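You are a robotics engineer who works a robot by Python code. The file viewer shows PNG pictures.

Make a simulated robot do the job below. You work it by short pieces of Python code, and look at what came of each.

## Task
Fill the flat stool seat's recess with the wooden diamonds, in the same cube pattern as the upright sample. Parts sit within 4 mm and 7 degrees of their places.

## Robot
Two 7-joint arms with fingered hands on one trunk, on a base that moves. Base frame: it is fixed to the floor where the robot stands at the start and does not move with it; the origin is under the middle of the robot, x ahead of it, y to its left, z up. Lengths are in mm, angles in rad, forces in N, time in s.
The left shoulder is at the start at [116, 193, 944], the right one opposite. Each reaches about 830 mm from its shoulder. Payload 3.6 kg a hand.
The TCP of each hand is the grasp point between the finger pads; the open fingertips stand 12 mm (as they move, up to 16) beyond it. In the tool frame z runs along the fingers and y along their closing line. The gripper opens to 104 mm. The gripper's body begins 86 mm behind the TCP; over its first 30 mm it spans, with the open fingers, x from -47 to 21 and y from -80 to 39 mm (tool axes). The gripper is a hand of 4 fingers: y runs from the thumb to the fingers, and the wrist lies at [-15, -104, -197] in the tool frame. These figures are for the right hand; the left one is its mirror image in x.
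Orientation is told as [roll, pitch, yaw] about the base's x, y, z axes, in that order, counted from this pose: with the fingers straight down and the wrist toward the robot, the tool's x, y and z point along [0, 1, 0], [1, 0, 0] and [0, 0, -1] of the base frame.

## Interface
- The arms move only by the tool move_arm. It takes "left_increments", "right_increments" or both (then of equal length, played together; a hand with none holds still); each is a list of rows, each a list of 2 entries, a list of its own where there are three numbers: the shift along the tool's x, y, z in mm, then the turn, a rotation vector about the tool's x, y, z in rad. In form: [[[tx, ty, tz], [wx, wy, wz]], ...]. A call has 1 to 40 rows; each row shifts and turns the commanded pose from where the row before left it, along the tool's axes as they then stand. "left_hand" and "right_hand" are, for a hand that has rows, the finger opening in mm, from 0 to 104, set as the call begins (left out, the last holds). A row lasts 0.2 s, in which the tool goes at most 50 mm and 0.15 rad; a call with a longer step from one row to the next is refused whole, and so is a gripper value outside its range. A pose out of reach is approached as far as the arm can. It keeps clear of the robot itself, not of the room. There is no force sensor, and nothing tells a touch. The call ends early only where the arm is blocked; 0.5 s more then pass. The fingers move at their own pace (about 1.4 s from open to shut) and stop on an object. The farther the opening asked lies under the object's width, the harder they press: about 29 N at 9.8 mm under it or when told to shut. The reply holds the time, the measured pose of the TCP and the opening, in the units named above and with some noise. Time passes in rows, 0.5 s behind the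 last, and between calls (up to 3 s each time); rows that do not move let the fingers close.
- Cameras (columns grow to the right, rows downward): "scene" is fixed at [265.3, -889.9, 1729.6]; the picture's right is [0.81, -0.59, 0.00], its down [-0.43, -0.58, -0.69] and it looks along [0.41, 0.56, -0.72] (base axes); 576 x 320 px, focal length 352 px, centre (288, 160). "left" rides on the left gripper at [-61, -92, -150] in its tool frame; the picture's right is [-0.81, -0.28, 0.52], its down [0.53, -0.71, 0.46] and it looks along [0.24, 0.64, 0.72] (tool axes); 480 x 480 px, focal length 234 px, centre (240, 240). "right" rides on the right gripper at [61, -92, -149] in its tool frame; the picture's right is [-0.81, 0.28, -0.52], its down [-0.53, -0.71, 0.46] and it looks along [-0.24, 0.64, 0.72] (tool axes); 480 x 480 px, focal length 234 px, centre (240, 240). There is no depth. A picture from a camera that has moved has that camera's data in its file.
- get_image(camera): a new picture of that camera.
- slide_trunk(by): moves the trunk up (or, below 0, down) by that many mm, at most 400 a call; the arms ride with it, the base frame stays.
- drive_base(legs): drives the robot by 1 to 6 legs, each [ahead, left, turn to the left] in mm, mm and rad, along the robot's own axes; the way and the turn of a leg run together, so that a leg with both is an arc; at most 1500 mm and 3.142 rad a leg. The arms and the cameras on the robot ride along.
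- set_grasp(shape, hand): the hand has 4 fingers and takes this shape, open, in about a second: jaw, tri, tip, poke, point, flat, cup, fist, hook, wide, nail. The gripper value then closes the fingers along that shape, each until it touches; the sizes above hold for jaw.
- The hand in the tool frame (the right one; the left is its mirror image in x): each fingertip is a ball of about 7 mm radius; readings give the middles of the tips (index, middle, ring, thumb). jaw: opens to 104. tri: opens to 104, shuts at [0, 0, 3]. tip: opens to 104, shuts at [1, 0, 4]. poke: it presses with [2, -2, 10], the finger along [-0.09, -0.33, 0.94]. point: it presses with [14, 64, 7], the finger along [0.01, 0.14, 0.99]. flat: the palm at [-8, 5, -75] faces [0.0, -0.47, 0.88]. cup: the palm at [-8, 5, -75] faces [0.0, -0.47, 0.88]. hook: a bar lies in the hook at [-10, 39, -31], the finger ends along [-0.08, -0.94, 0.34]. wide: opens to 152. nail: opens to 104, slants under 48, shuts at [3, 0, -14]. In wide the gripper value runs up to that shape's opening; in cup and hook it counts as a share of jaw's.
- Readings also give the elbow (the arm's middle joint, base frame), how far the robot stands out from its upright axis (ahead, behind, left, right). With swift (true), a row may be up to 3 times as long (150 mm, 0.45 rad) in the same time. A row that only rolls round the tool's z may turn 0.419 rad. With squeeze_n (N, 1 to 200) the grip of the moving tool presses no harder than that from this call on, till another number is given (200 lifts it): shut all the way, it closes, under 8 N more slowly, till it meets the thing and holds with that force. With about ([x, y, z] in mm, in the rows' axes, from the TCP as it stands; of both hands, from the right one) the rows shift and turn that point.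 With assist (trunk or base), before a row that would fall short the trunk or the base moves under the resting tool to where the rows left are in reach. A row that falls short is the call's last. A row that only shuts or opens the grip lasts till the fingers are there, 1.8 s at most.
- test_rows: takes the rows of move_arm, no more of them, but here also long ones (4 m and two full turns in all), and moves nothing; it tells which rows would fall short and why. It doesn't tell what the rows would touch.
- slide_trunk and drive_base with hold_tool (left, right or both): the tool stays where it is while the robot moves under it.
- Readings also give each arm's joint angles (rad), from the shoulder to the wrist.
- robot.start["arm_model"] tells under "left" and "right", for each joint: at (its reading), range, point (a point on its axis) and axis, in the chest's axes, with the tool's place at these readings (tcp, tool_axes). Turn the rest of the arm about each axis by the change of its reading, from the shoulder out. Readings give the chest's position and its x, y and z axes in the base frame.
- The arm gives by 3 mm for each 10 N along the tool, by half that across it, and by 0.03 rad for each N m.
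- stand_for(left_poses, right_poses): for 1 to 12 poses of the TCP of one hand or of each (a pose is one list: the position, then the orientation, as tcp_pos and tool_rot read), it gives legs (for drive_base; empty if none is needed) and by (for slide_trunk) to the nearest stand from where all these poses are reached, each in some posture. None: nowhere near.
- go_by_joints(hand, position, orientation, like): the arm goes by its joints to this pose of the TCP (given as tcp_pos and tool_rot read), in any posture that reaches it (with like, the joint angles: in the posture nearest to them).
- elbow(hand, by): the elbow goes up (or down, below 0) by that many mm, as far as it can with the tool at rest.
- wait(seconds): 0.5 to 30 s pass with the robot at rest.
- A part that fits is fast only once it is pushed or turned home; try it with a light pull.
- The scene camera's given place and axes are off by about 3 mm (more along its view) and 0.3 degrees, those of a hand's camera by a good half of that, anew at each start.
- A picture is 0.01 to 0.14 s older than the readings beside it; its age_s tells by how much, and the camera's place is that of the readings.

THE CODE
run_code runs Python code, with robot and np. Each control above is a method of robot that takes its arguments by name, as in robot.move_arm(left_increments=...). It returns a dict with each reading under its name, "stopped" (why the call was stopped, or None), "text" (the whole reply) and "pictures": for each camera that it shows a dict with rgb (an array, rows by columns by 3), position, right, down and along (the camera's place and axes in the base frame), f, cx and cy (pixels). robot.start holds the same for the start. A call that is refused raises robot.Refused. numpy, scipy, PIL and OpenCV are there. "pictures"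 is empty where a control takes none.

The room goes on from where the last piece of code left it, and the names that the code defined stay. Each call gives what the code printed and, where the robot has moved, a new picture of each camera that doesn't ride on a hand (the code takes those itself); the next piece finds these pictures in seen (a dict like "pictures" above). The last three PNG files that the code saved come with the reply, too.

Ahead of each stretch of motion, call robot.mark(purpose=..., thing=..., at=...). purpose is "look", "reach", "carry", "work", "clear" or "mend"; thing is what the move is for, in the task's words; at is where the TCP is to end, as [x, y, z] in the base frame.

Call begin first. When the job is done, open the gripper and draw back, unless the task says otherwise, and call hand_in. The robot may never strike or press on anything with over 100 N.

Request:
begin()

```text
The code runs in /workdir/runs/start0.
time_s: 0.0
left_tcp_pos: [476.2, -20.7, 1064.2]
left_tool_rot: [0.001, -0.001, 0.0]
left_width: 103.7
left_shape: jaw
left_fingertips: [[-6.1, 58.1, 2.9], [10.5, 59.3, 3.9], [28.4, 60.8, -0.2], [0.2, -58.9, 1.0]]
left_joint angles: [2.819, 0.246, -1.108, 1.634, 1.482, -2.011, 1.344]
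left_elbow: [375.5, 243.3, 1113.3]
right_tcp_pos: [380.3, -347.5, 1132.9]
right_tool_rot: [0.0, -0.001, -0.002]
right_width: 103.8
right_shape: jaw
right_fingertips: [[5.9, 57.8, 2.8], [-11.5, 58.3, 4.8], [-29.0, 58.5, -0.4], [0.9, -59.8, 2.1]]
right_joint angles: [1.019, 2.161, 0.565, 1.642, -1.005, 1.672, -2.775]
right_elbow: [85.7, -442.8, 1127.6]
trunk travel left (down, up): [-175.0, 361.0]
robot x, y, heading: [-1.1, -0.5, 0.003]
stands out: [553.0, 298.0, 312.0, 518.0]
chest position: [100.7, -0.5, 957.0]
chest axes: [[0.756, 0.0, -0.6546], [0.0, 1.0, 0.0], [0.6546, 0.0, 0.756]]
at 0 s; pictures: scene
```

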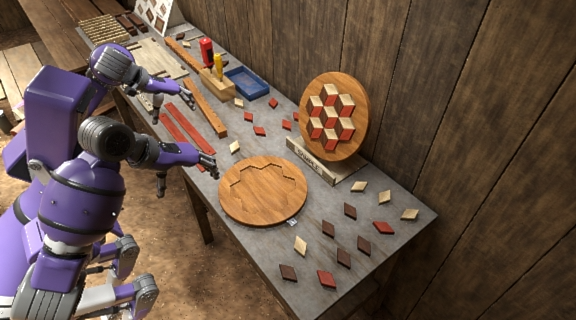

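```python
from PIL import Image
import cv2, json
print(robot.start.keys())
print(robot.start['arm_model'])
P={}
for c in ['scene','left','right']:
    r=robot.get_image(camera=c)
    p=r['pictures'][c]
    P[c]=p
    print(c,{k:v for k,v in p.items() if k!='rgb'})
    im=Image.fromarray(p['rgb'])
    s=3 if c=='scene' else 2
    im.resize((im.width*s,im.height*s),Image.LANCZOS).save(f'{c}0.png')
print(r['text'])
```

```text
dict_keys(['stopped', 'text', 'time_s', 'left_tcp_pos', 'left_tool_rot', 'left_width', 'left_shape', 'left_fingertips', 'left_joint angles', 'left_elbow', 'right_tcp_pos', 'right_tool_rot', 'right_width', 'right_shape', 'right_fingertips', 'right_joint angles', 'right_elbow', 'trunk travel left (down, up)', 'robot x, y, heading', 'stands out', 'chest position', 'chest axes', 'pictures', 'arm_model'])
{'left': {'at': [2.81888, 0.24522, -1.10881, 1.63415, 1.48178, -2.0101, 1.34478], 'range': [[-1.15192, 2.96706], [-0.40143, 2.56563], [-2.56563, 2.56563], [0.03491, 2.51327], [-2.86234, 2.86234], [-2.00713, 2.00713], [-3.00197, 3.00197]], 'point': [[20.0, 124.6, 0.0], [20.0, 192.6, 0.0], [48.8, 215.3, 86.1], [105.7, 243.1, 297.2], [79.6, 167.2, 351.2], [6.7, -5.5, 407.7], [60.4, -5.5, 396.1]], 'axis': [[0.0, -1.0, 0.0], [-0.9484, 0.0, 0.3171], [-0.3076, -0.2428, -0.92], [0.8833, -0.4323, -0.1812], [0.3725, 0.882, -0.2885], [-0.2049, -0.225, -0.9526], [-0.9776, -0.0004, 0.2104]], 'slides': [False, False, False, False, False, False, False], 'tcp': [214.7, -20.5, 326.8], 'tool_axes': [[-0.0006, 1.0, -0.0008], [0.7564, 0.001, 0.6541], [0.6541, -0.0002, -0.7564]]}, 'right': {'at': [1.0191, 2.16089, 0.56636, 1.64183, -1.00531, 1.67203, -2.77472], 'range': [[-1.15192, 2.96706], [-0.40143, 2.56563], [-2.56563, 2.56563], [0.03491, 2.51327], [-2.86234, 2.86234], [-2.00713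, 2.00713], [-3.00197, 3.00197]], 'point': [[20.0, -124.6, 0.0], [20.0, -192.6, 0.0], [-24.4, -270.4, 27.3], [-126.0, -443.1, 118.8], [-130.8, -433.8, 214.9], [-112.0, -363.9, 396.8], [-58.2, -363.9, 385.3]], 'axis': [[0.0, -1.0, 0.0], [-0.5242, 0.0, -0.8516], [-0.4739, -0.8309, 0.2917], [-0.8783, 0.4696, -0.0894], [0.0962, 0.3568, 0.9292], [-0.0753, 0.9335, -0.3506], [0.9777, 0.0, -0.2099]], 'slides': [False, False, False, False, False, False, False], 'tcp': [96.1, -348.9, 316.1], 'tool_axes': [[0.0, 1.0, 0.0001], [0.7561, -0.0001, 0.6545], [0.6545, 0.0, -0.7561]]}}
scene {'position': array([ 265.3, -889.9, 1729.6]), 'right': array([ 0.8068, -0.5908,  0.    ]), 'down': array([-0.4267, -0.5828, -0.6915]), 'along': array([ 0.4085,  0.5579, -0.7224]), 'f': 352.1, 'cx': 288.0, 'cy': 160.0, 'age_s': 0.127}
left {'position': array([ 386.1,  -82.3, 1213. ]), 'right': array([-0.2747, -0.8102, -0.5179]), 'down': array([-0.7145,  0.5324, -0.454 ]), 'along': array([ 0.6435,  0.2453, -0.725 ]), 'f': 233.8, 'cx': 240.0, 'cy': 240.0, 'age_s': 0.108}
right {'position': array([ 287.3, -287.1, 1282.5]), 'right': array([ 0.2761, -0.8099,  0.5176]), 'down': array([-0.7133, -0.5336, -0.4544]), 'along': array([ 0.6442, -0.2437, -0.725 ]), 'f': 233.8, 'cx': 240.0, 'cy': 240.0, 'age_s': 0.109}
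taken
at 0 s; pictures: scene0.png, left0.png, right0.png
```

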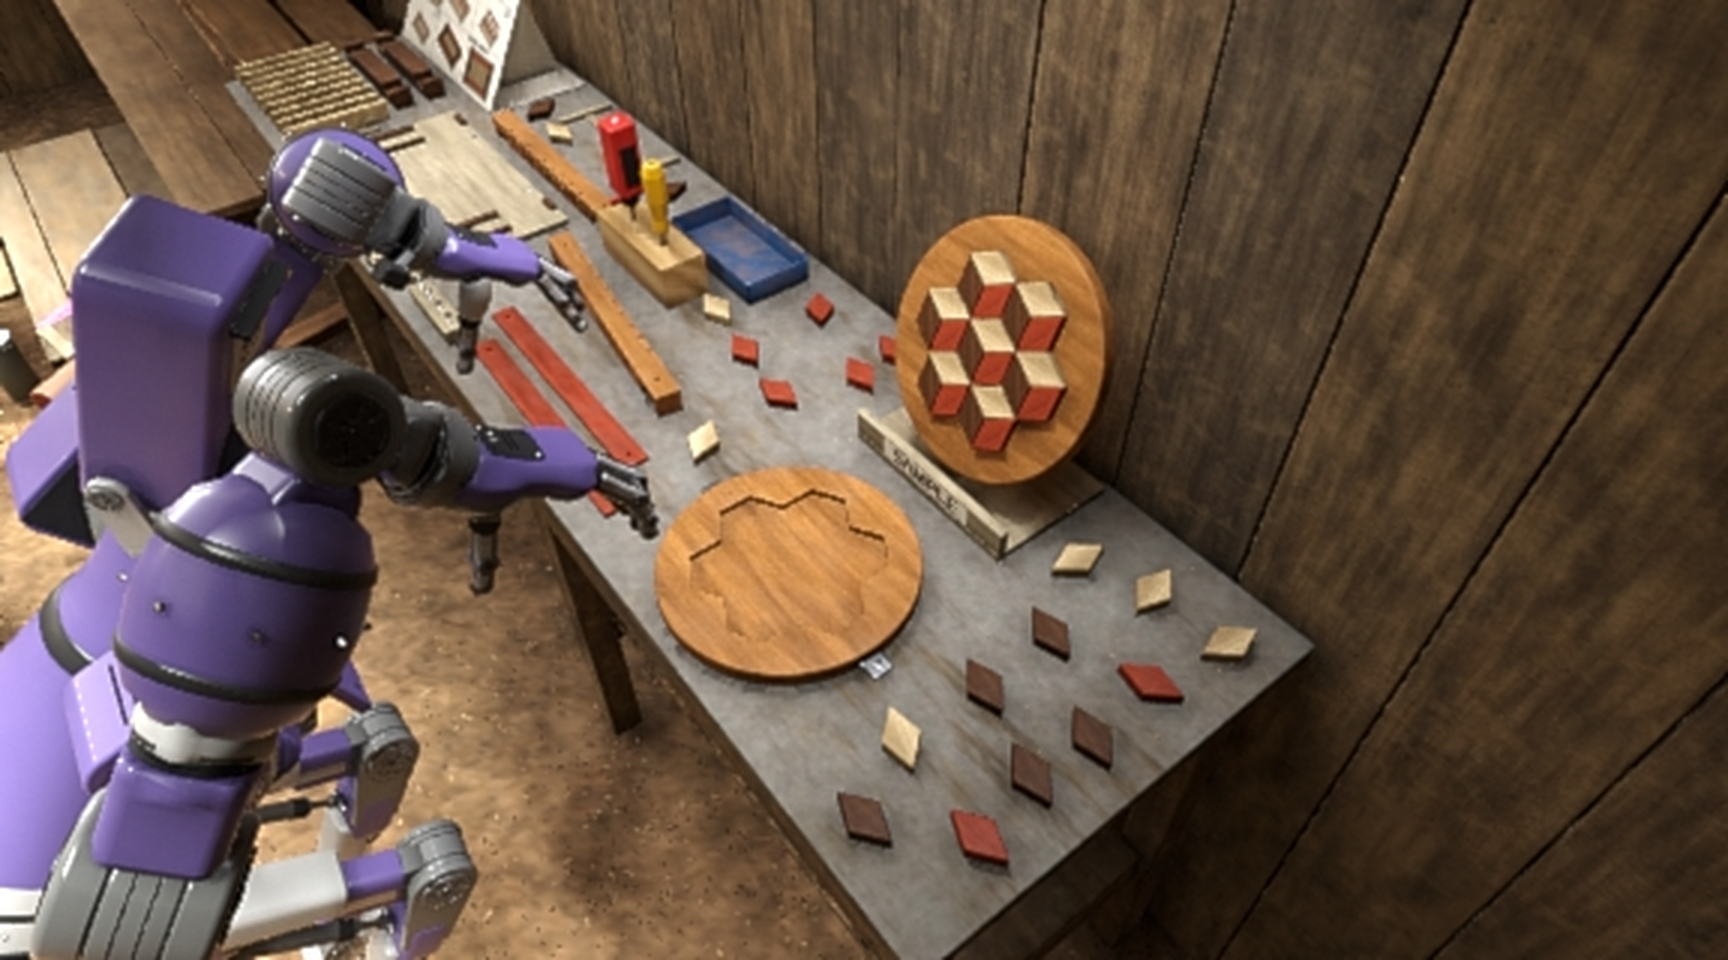

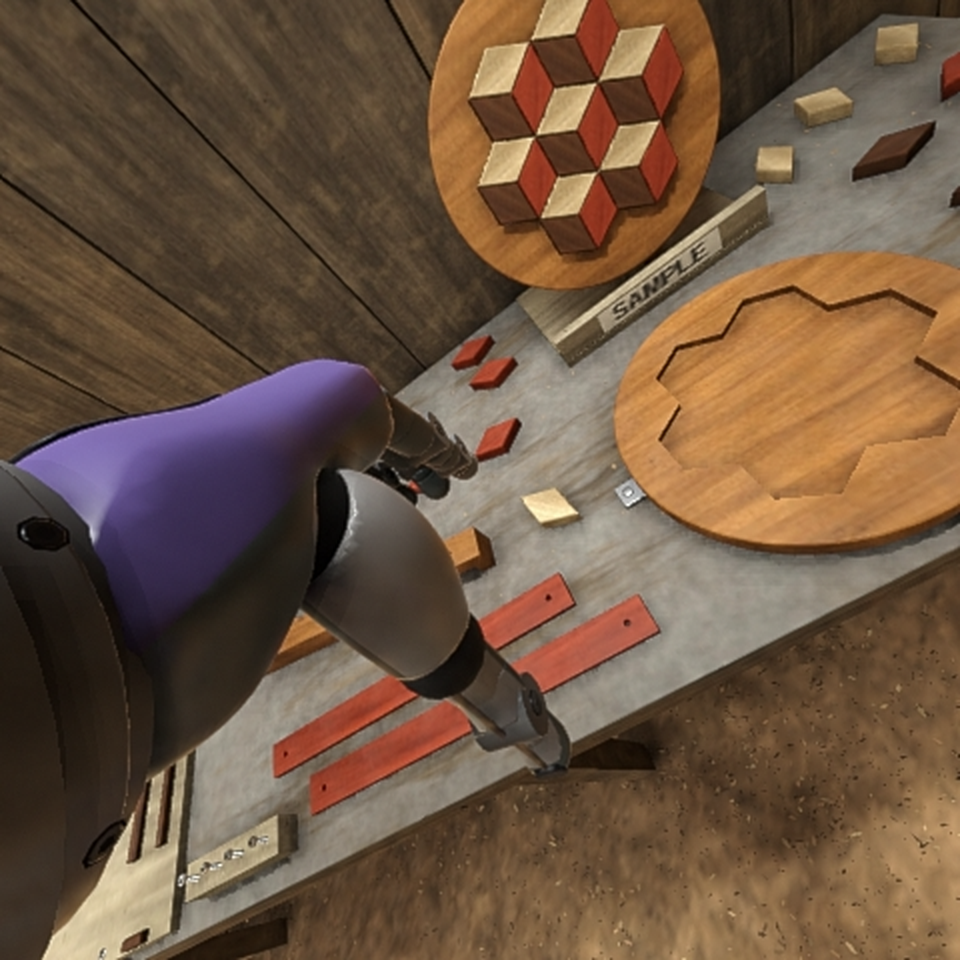

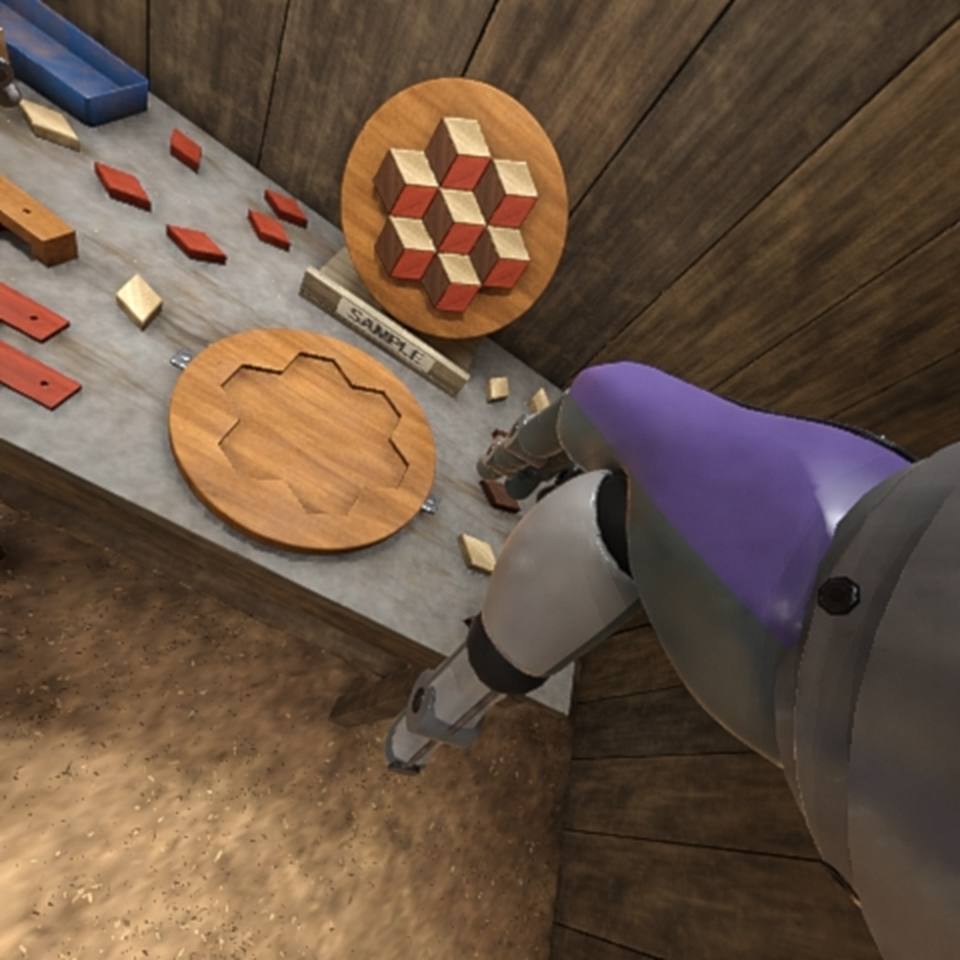

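```python
def ray(p,u,v):
    d=p['along']+p['right']*(u-p['cx'])/p['f']+p['down']*(v-p['cy'])/p['f']
    return d/np.linalg.norm(d)
def proj(p,X):
    X=np.asarray(X,float)-p['position']
    z=X@p['along']
    return np.stack([p['cx']+p['f']*(X@p['right'])/z,p['cy']+p['f']*(X@p['down'])/z],-1)
def onz(p,u,v,z):
    d=ray(p,u,v); return p['position']+d*(z-p['position'][2])/d[2]
def tri(obs):
    A=np.zeros((3,3));b=np.zeros(3)
    for p,u,v in obs:
        d=ray(p,u,v);M=np.eye(3)-np.outer(d,d);A+=M;b+=M@p['position']
    X=np.linalg.solve(A,b)
    return X,[np.round(proj(p,X)-[u,v],1) for p,u,v in obs]
def crop(p,box,s,name):
    im=Image.fromarray(p['rgb']).crop(box)
    im.resize((im.width*s,im.height*s),Image.BICUBIC).save(name)
# coords from the enlarged pictures
S,L,R=P['scene'],P['left'],P['right']
print(tri([(S,704/3,440/3),(L,550/2,505/2),(R,139/2,298/2)]))
print(tri([(S,778/3,391/3),(L,499/2,437/2),(R,196/2,241/2)]))
print(tri([(S,1077/3,556/3),(L,775/2,158/2),(R,497/2,386/2)]))
print(tri([(S,812/3,490/3),(L,795/2,287/2),(R,301/2,352/2)]))
print(tri([(S,812/3,490/3),(R,301/2,352/2)]))
print(tri([(S,901/3,736/3),(R,478/2,551/2)]))
crop(S,(130,0,290,110),9,'a.png')
crop(L,(290,110,480,290),6,'b.png')
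crop(R,(70,150,230,290),7,'c.png')
```

```text
(array([661.98698231,  -4.65267059, 807.62003273]), [array([-0.7,  0.6]), array([-1.,  1.]), array([ 2.6, -0.5])])
(array([785.24254116,  15.11215181, 810.06211158]), [array([-0.7,  0.8]), array([-1.3,  0.9]), array([ 2.5, -0.2])])
(array([ 903.49841726, -418.86887015,  813.12514305]), [array([-0.7,  0.5]), array([-1.4,  2. ]), array([ 1.8, -0.4])])
(array([ 642.02494361, -228.64140572,  920.17734443]), [array([-10.2,   1. ]), array([-20.5,   8.9]), array([22.4,  5.4])])
(array([ 722.10231195, -160.54254637,  812.2920355 ]), [array([-0.1,  0.7]), array([ 0., -1.])])
(array([ 609.79796622, -479.48182461,  805.20931377]), [array([-0.3,  0.5]), array([ 0.1, -0.7])])
at 0 s; pictures: a.png, b.png, c.png
```

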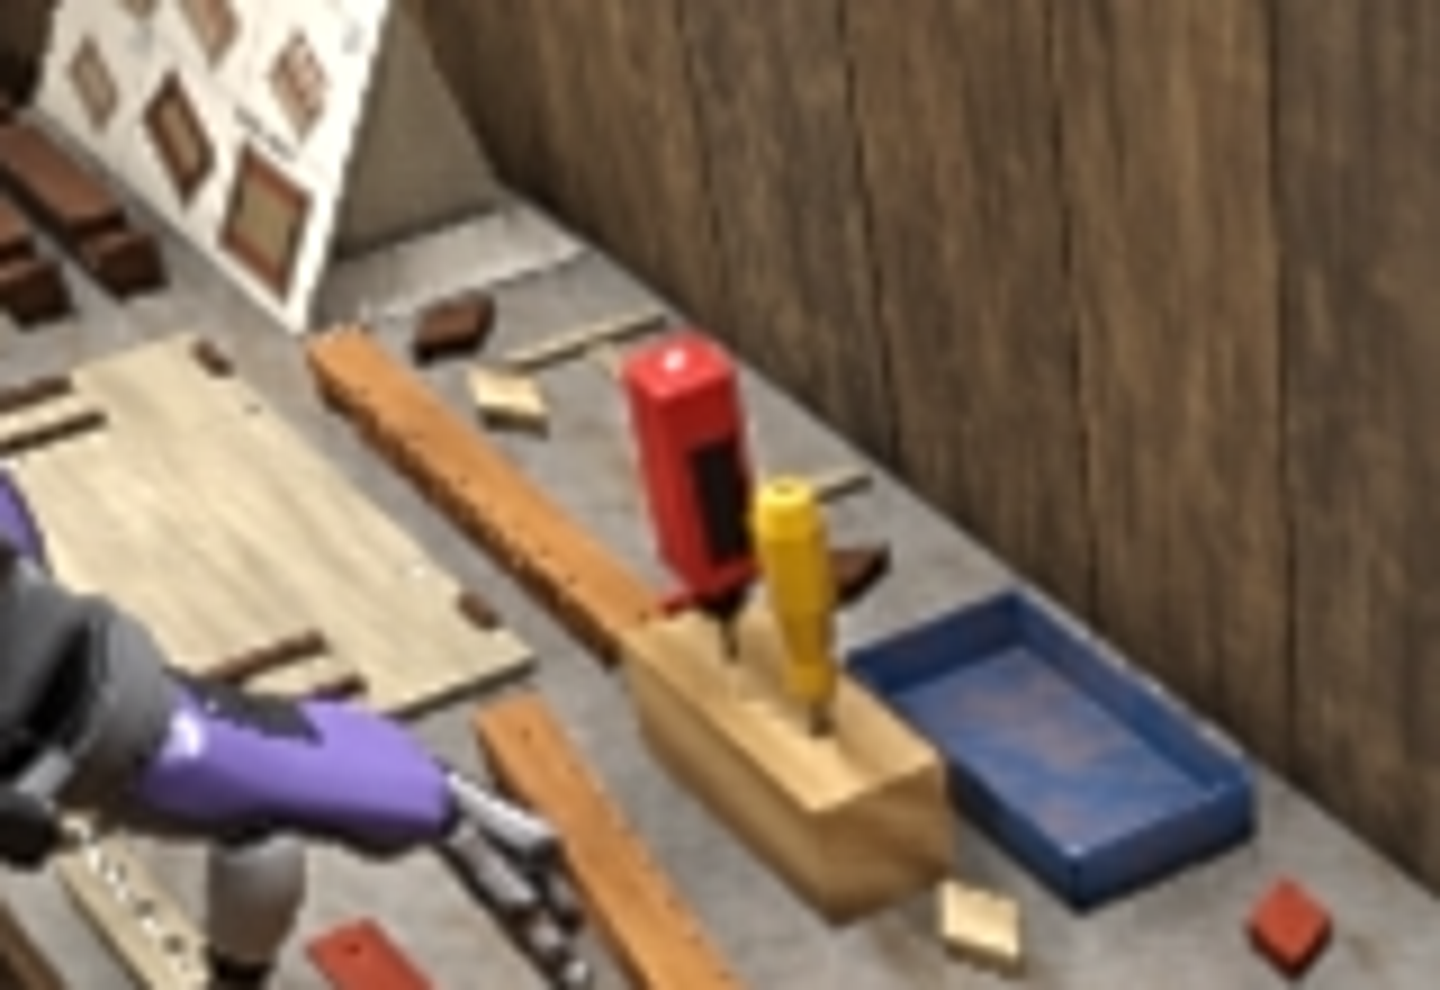

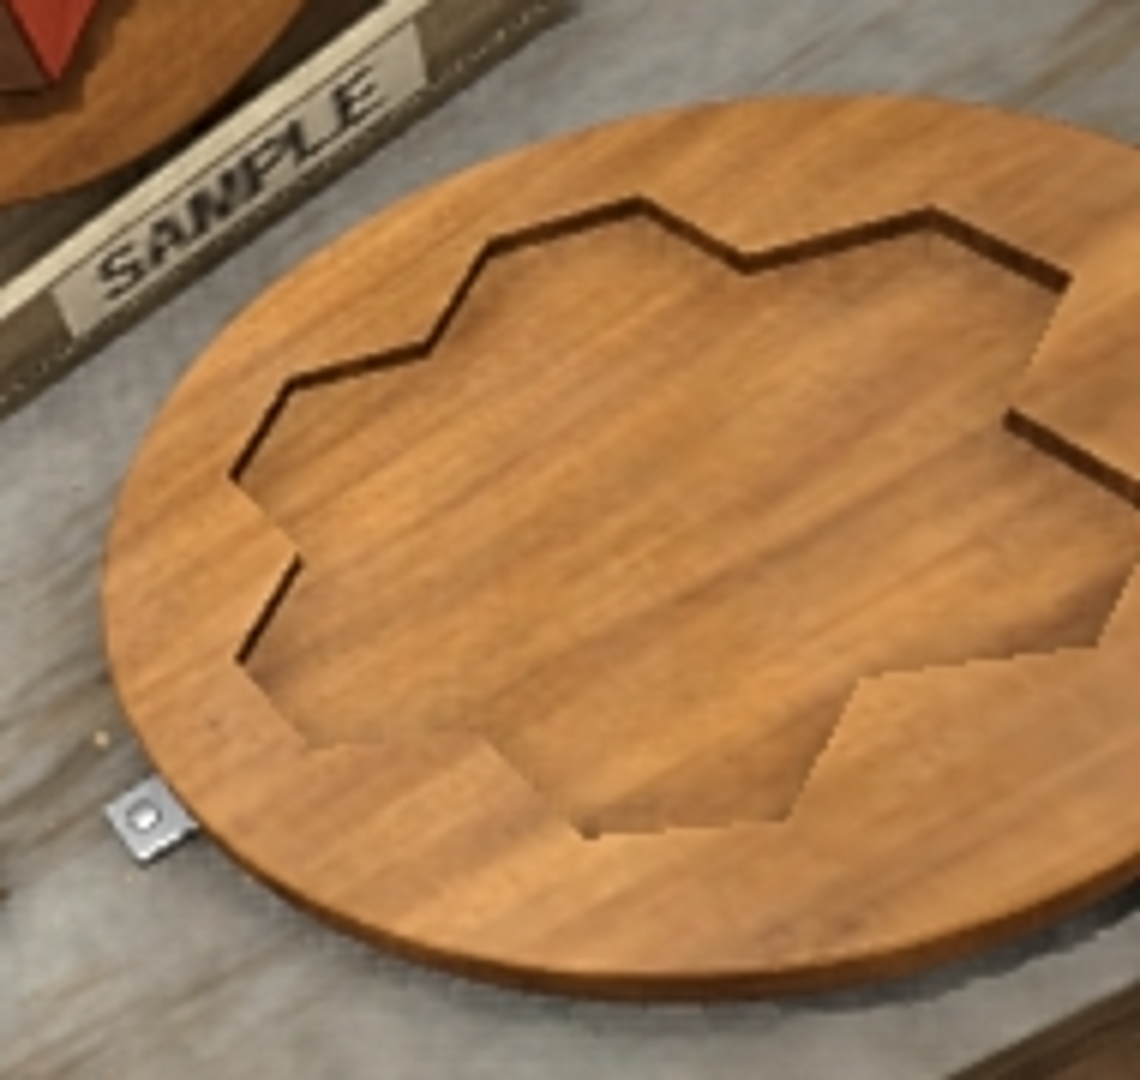

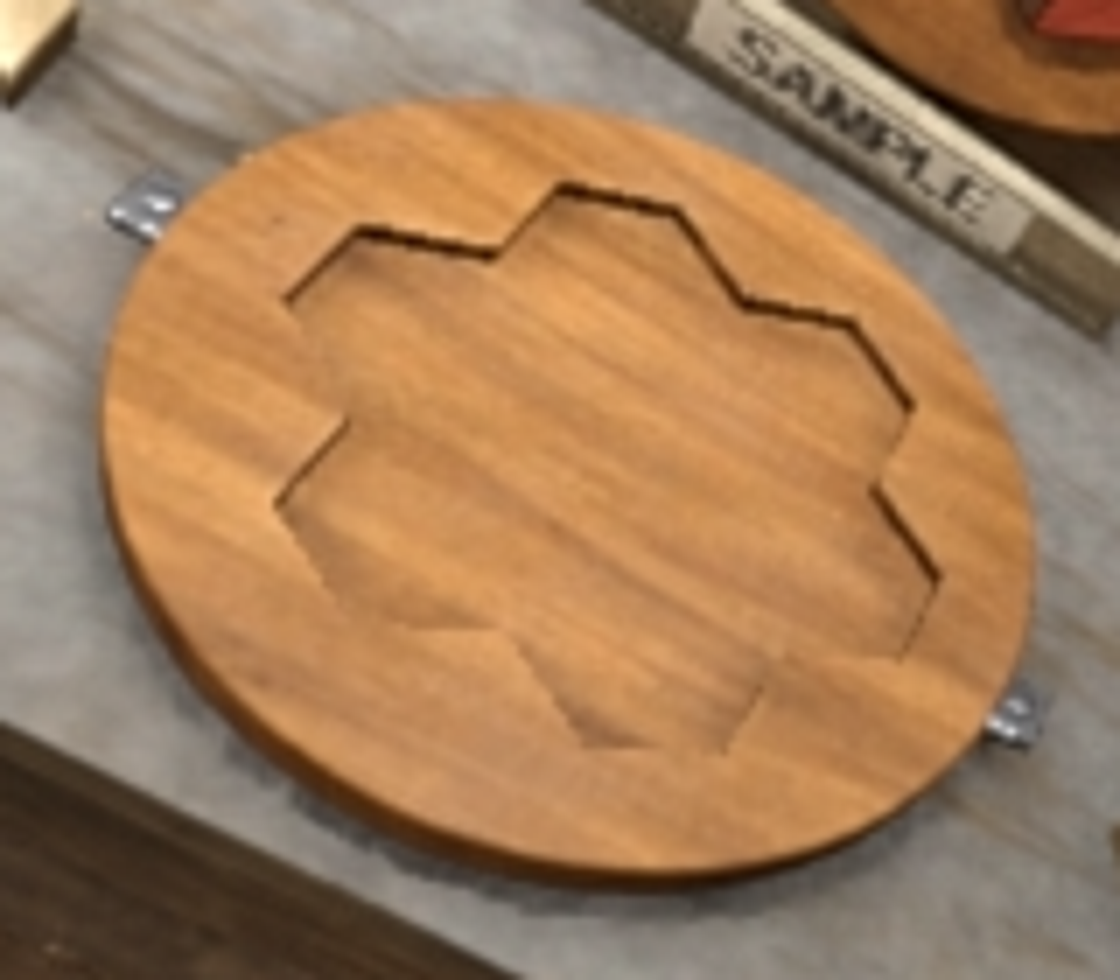

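```python
def ortho(p,z,x0,x1,y0,y1,s,interp=cv2.INTER_CUBIC):
    # image: up = +x, left=+y
    xs=np.arange(x1,x0,-1/s); ys=np.arange(y1,y0,-1/s)
    X,Y=np.meshgrid(xs,ys,indexing='ij')
    pts=np.stack([X,Y,np.full_like(X,z)],-1)
    uv=proj(p,pts).astype(np.float32)-0.5
    dep=(pts-p['position'])@p['along']
    uv[dep<=0]=-10
    return cv2.remap(p['rgb'],uv[...,0],uv[...,1],interp)
def grid(im,x0,x1,y0,y1,s,step=50):
    im=im.copy()
    for x in np.arange(np.ceil(x0/step)*step,x1,step):
        r=int((x1-x)*s); cv2.line(im,(0,r),(8,r),(0,255,255),1); cv2.putText(im,str(int(x)),(10,r+4),0,0.4,(0,255,255),1)
        for y in np.arange(np.ceil(y0/step)*step,y1,step):
            c=int((y1-y)*s); cv2.circle(im,(c,r),1,(0,255,255),-1)
    for y in np.arange(np.ceil(y0/step)*step,y1,step):
        c=int((y1-y)*s); cv2.putText(im,str(int(y)),(c-12,12),0,0.4,(0,255,255),1)
    return im
box=(430,1080,-780,330)
for n,p in P.items():
    Image.fromarray(grid(ortho(p,809,*box,1.5),*box,1.5)).save(f'o_{n}.png')
```

```text
at 0 s; pictures: o_scene.png, o_left.png, o_right.png
```

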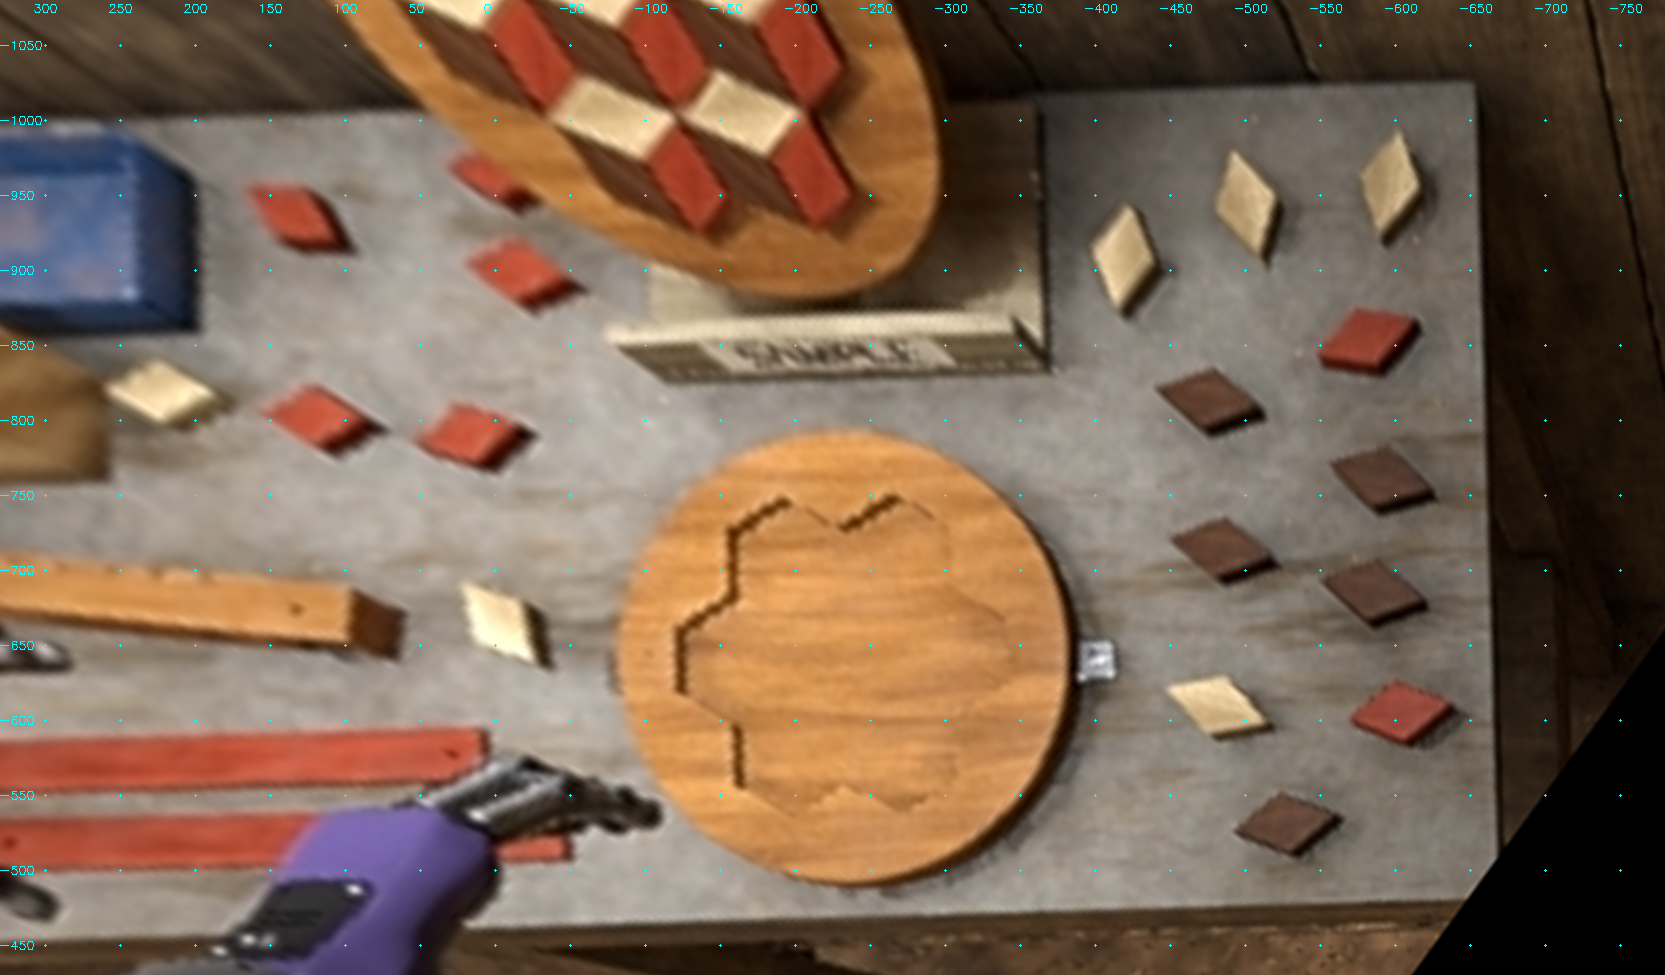

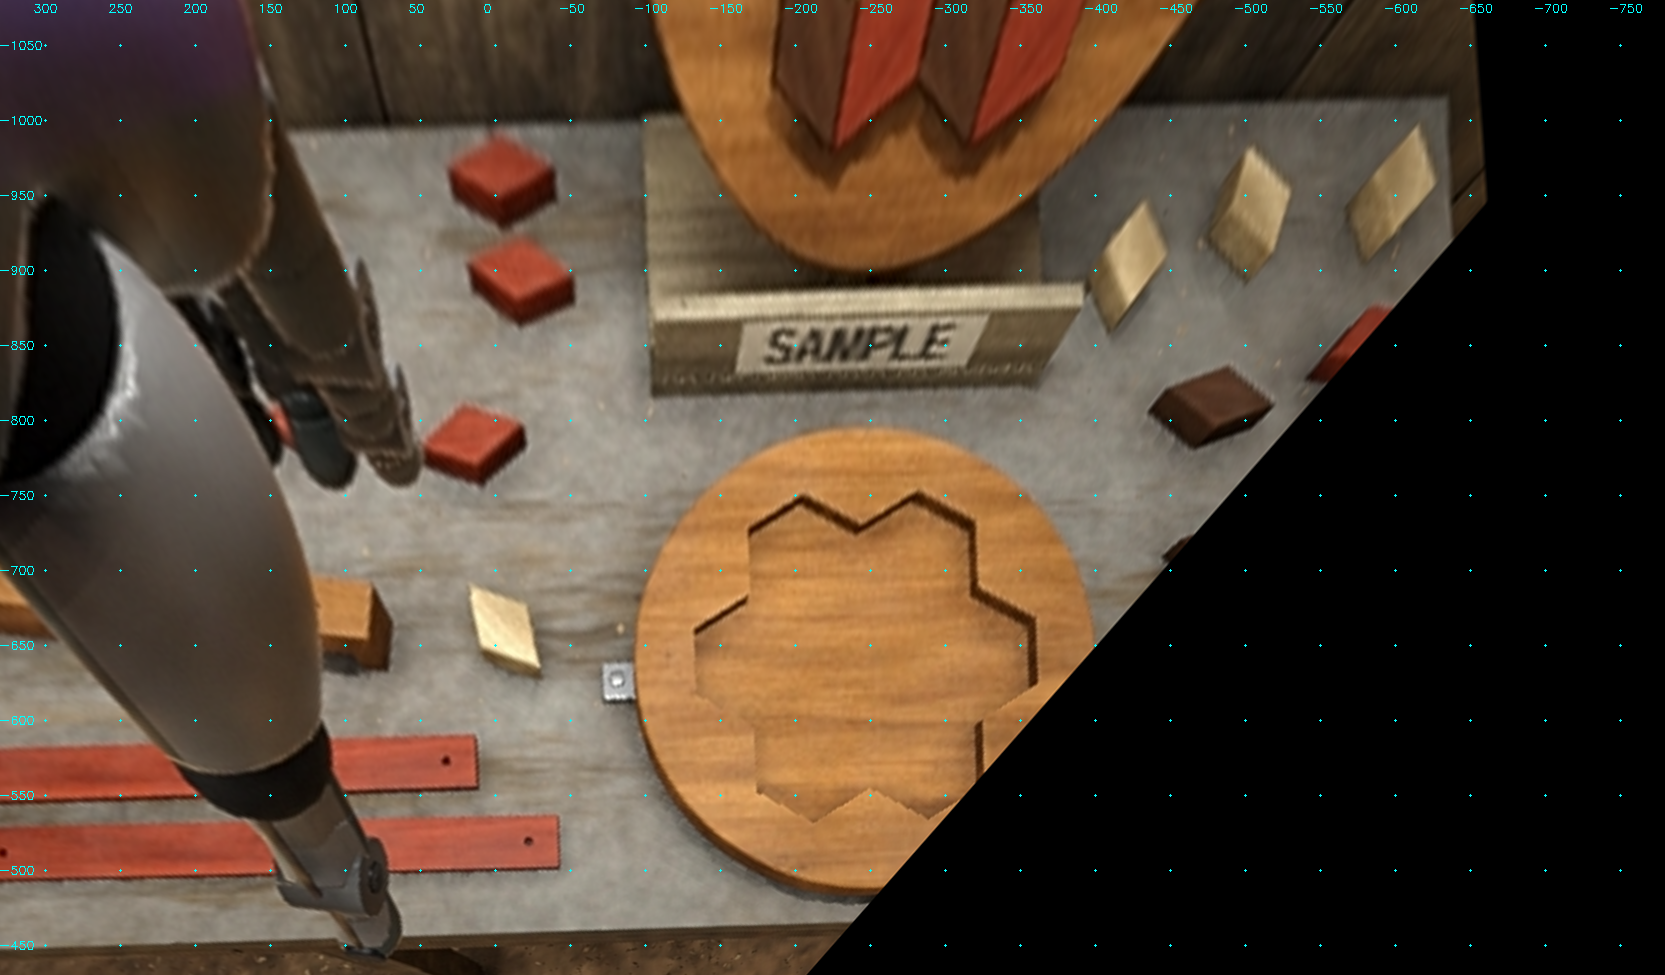

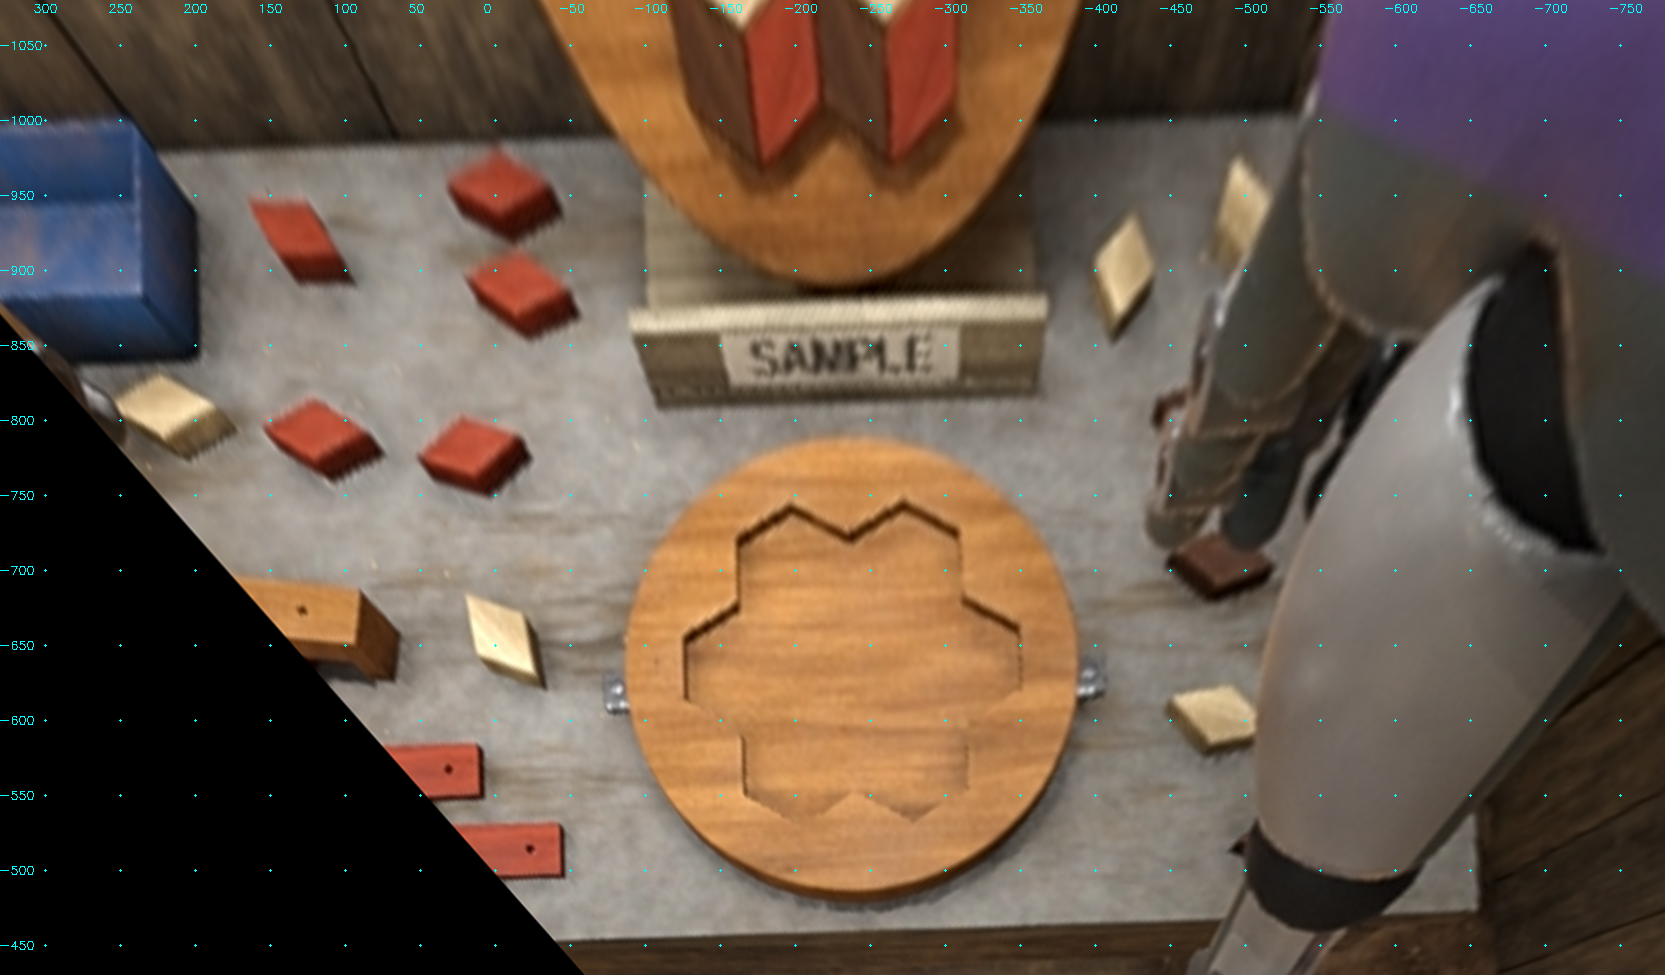

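```python
import time
def snap(c,n=6):
    ps=[robot.get_image(camera=c)['pictures'][c] for i in range(n)]
    p=dict(ps[0])
    p['rgb']=np.clip(np.mean([q['rgb'].astype(float) for q in ps],0)+0.5,0,255).astype(np.uint8)
    for k in ['position','right','down','along']:
        p[k]=np.mean([q[k] for q in ps],0)
    Rm=np.stack([p['right'],p['down'],p['along']],1); U,_,Vt=np.linalg.svd(Rm); Rm=U@Vt
    p['right'],p['down'],p['along']=Rm.T
    p['all']=ps
    return p
t=time.time()
for c in P:
    P[c]=snap(c,6)
    for q in P[c]['all']: print(c,q['position'],q['along'],q['age_s'],np.std(q['rgb'].astype(float)-P[c]['rgb']))
    for q in P[c]['all']: del q['rgb']
print(time.time()-t)
r=robot.get_image(camera='left'); print({k:v for k,v in r.items() if k!='pictures'})
S,L,R=P['scene'],P['left'],P['right']
box=(380,1080,100,1300)
Image.fromarray(grid(ortho(S,809,*box,1.3),*box,1.3)).save('a.png')
box=(-400,1100,-900,900)
Image.fromarray(grid(ortho(S,0,*box,0.7),*box,0.7,100)).save('b.png')
crop(S,(0,120,300,320),5,'c.png')
```

```text
scene [ 265.3 -889.9 1729.6] [ 0.4085  0.5579 -0.7224] 0.127 0.7665148941870851
scene [ 265.3 -889.9 1729.6] [ 0.4085  0.5579 -0.7224] 0.127 0.7654667993612974
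scene [ 265.3 -889.9 1729.6] [ 0.4085  0.5579 -0.7224] 0.127 0.764990220348061
scene [ 265.3 -889.9 1729.6] [ 0.4085  0.5579 -0.7224] 0.127 0.7653909364026683
scene [ 265.3 -889.9 1729.6] [ 0.4085  0.5579 -0.7224] 0.127 0.764947675806873
scene [ 265.3 -889.9 1729.6] [ 0.4085  0.5579 -0.7224] 0.127 0.7653239342462709
left [ 386.1  -82.3 1213. ] [ 0.6435  0.2453 -0.725 ] 0.108 0.908075742799737
left [ 386.1  -82.3 1213. ] [ 0.6435  0.2453 -0.725 ] 0.108 1.716793692755176
left [ 386.1  -82.3 1213. ] [ 0.6435  0.2453 -0.725 ] 0.108 0.760170409658841
left [ 386.1  -82.3 1213. ] [ 0.6435  0.2453 -0.725 ] 0.108 1.473290064751919
left [ 386.1  -82.3 1213. ] [ 0.6435  0.2453 -0.725 ] 0.108 2.2775336583429584
left [ 386.1  -82.3 1213. ] [ 0.6435  0.2453 -0.725 ] 0.108 1.3195803300207476
right [ 287.3 -287.1 1282.5] [ 0.6442 -0.2437 -0.725 ] 0.109 1.3726846721642254
right [ 287.3 -287.1 1282.5] [ 0.6442 -0.2437 -0.725 ] 0.109 2.5495129504291096
right [ 287.3 -287.1 1282.5] [ 0.6442 -0.2437 -0.725 ] 0.109 2.67225132042258
right [ 287.3 -287.1 1282.5] [ 0.6442 -0.2437 -0.725 ] 0.109 0.8144942205869314
right [ 287.3 -287.1 1282.5] [ 0.6442 -0.2437 -0.725 ] 0.109 0.9175243303895443
right [ 287.3 -287.1 1282.5] [ 0.6442 -0.2437 -0.725 ] 0.109 0.8894325462111038
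6.960034370422363
{'stopped': None, 'text': 'taken', 'taken': ''}
at 0 s; pictures: a.png, b.png, c.png
```

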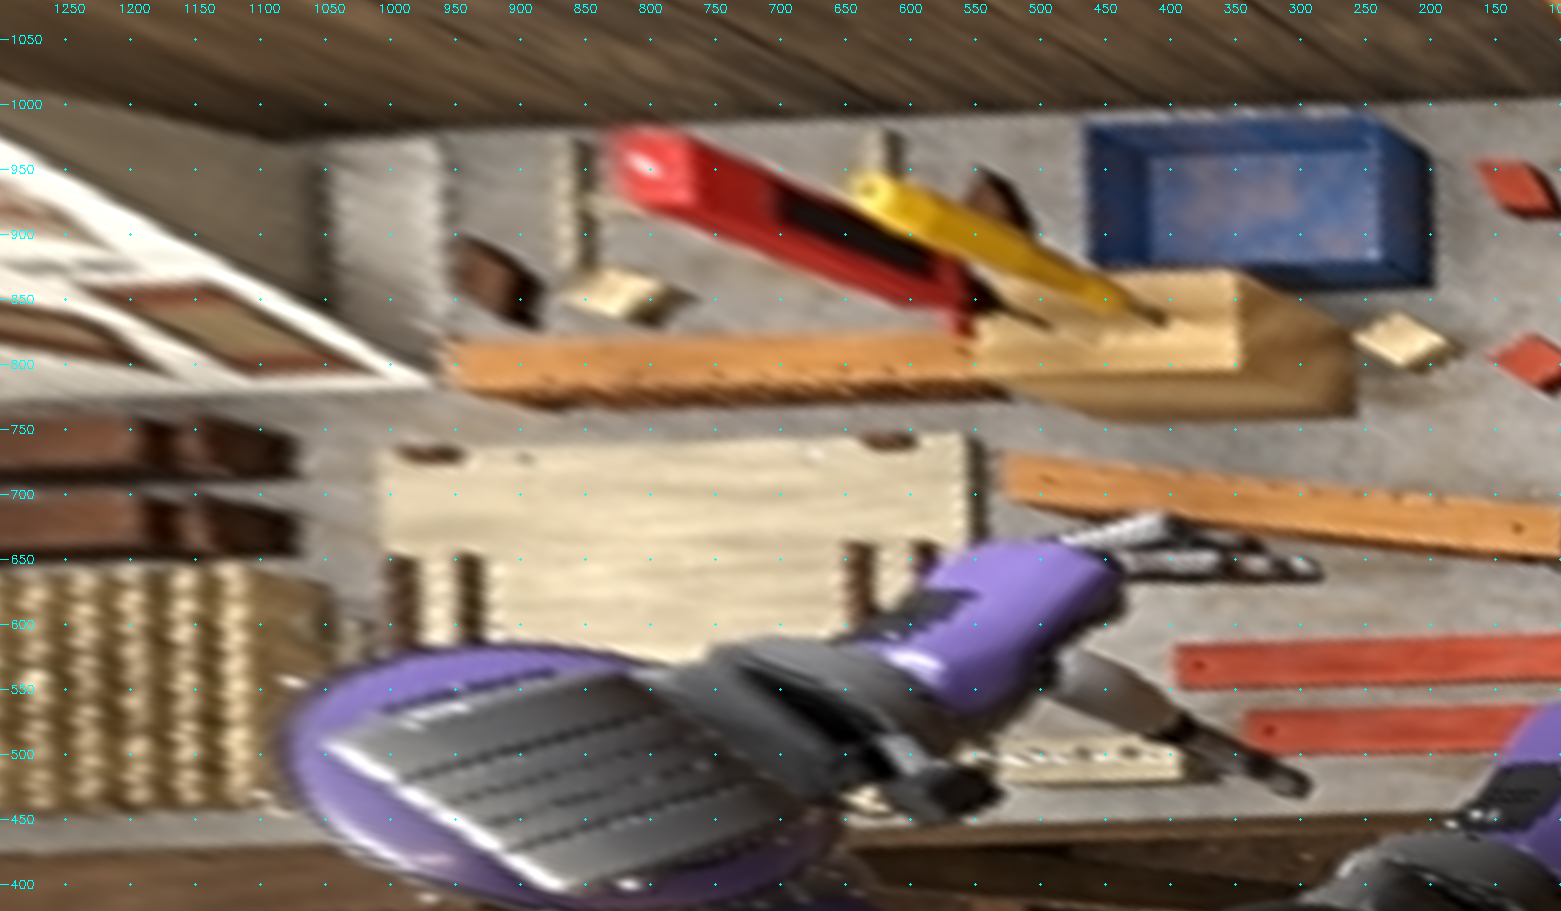

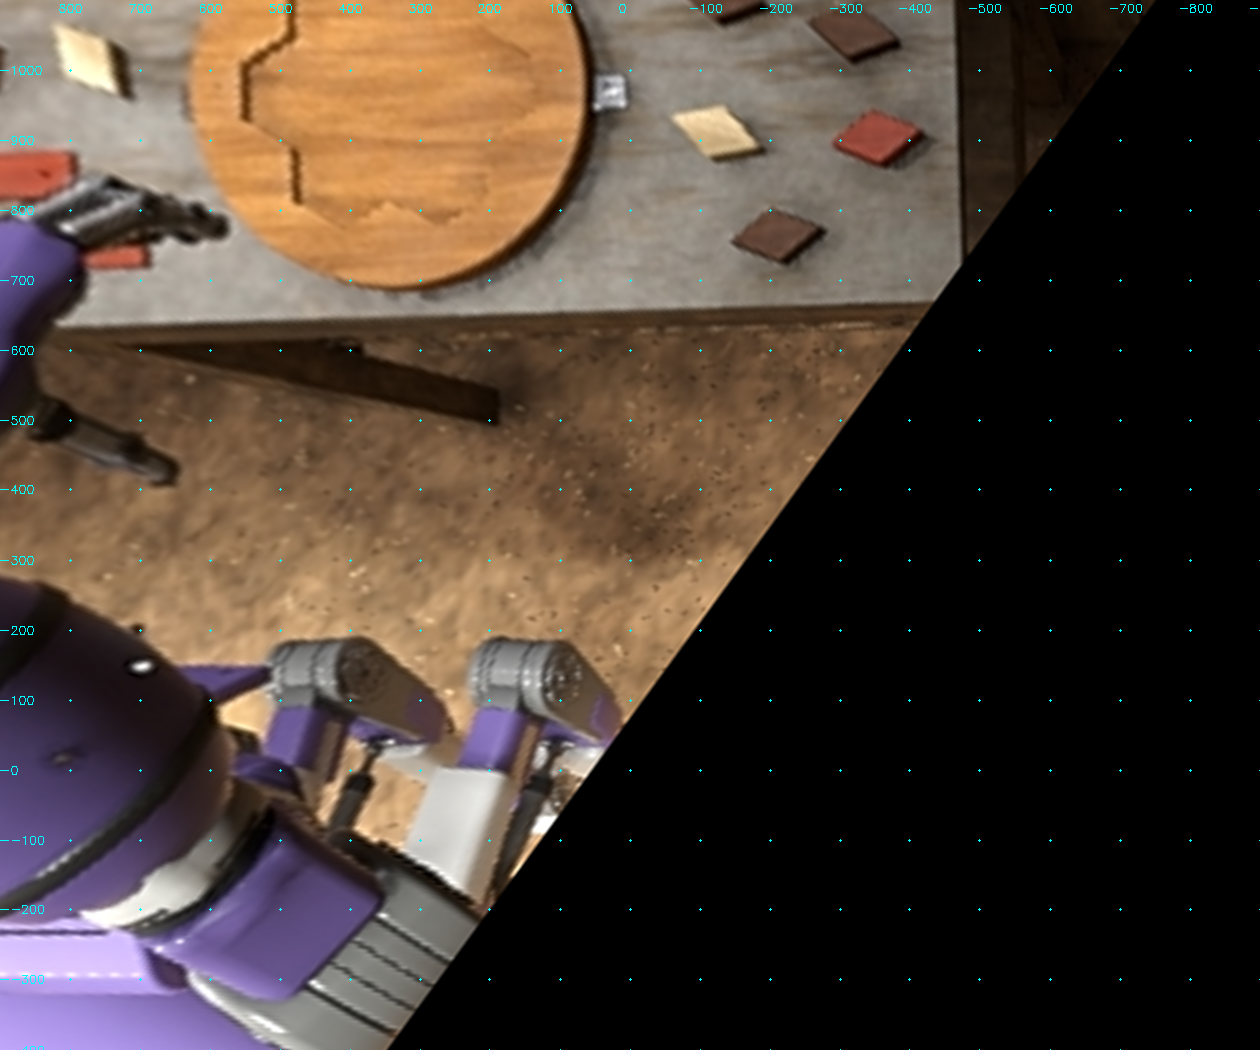

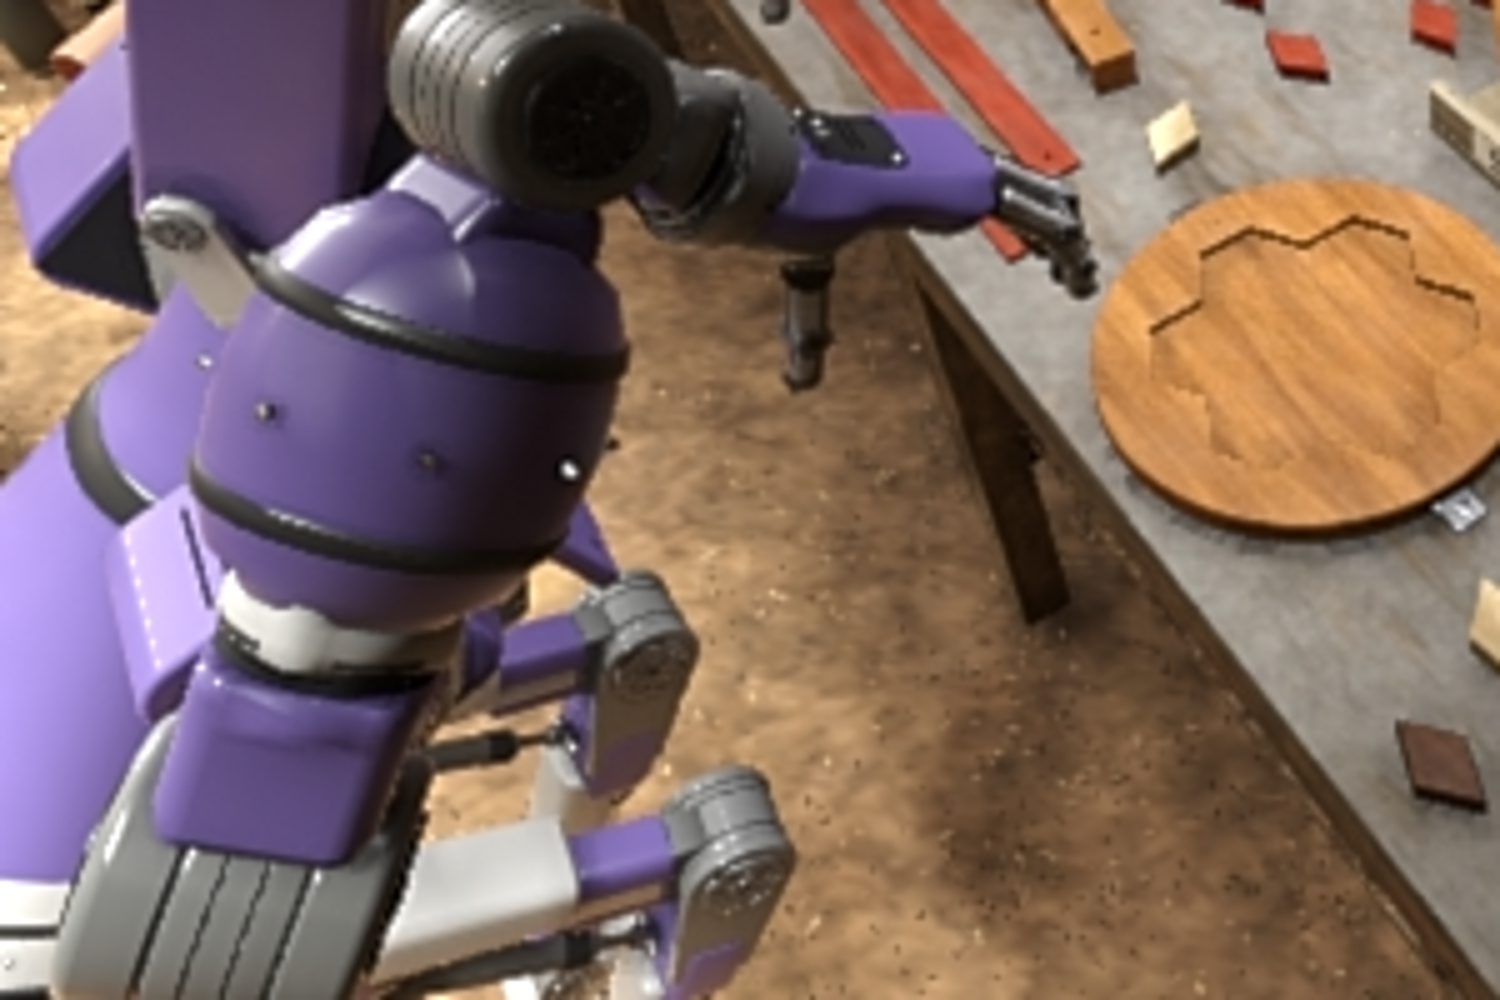

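```python
crop(L,(215,155,305,275),10,'a.png')
crop(L,(225,0,355,135),8,'b.png')
crop(L,(365,0,480,105),9,'c.png')
```

```text
at 0 s; pictures: a.png, b.png, c.png
```

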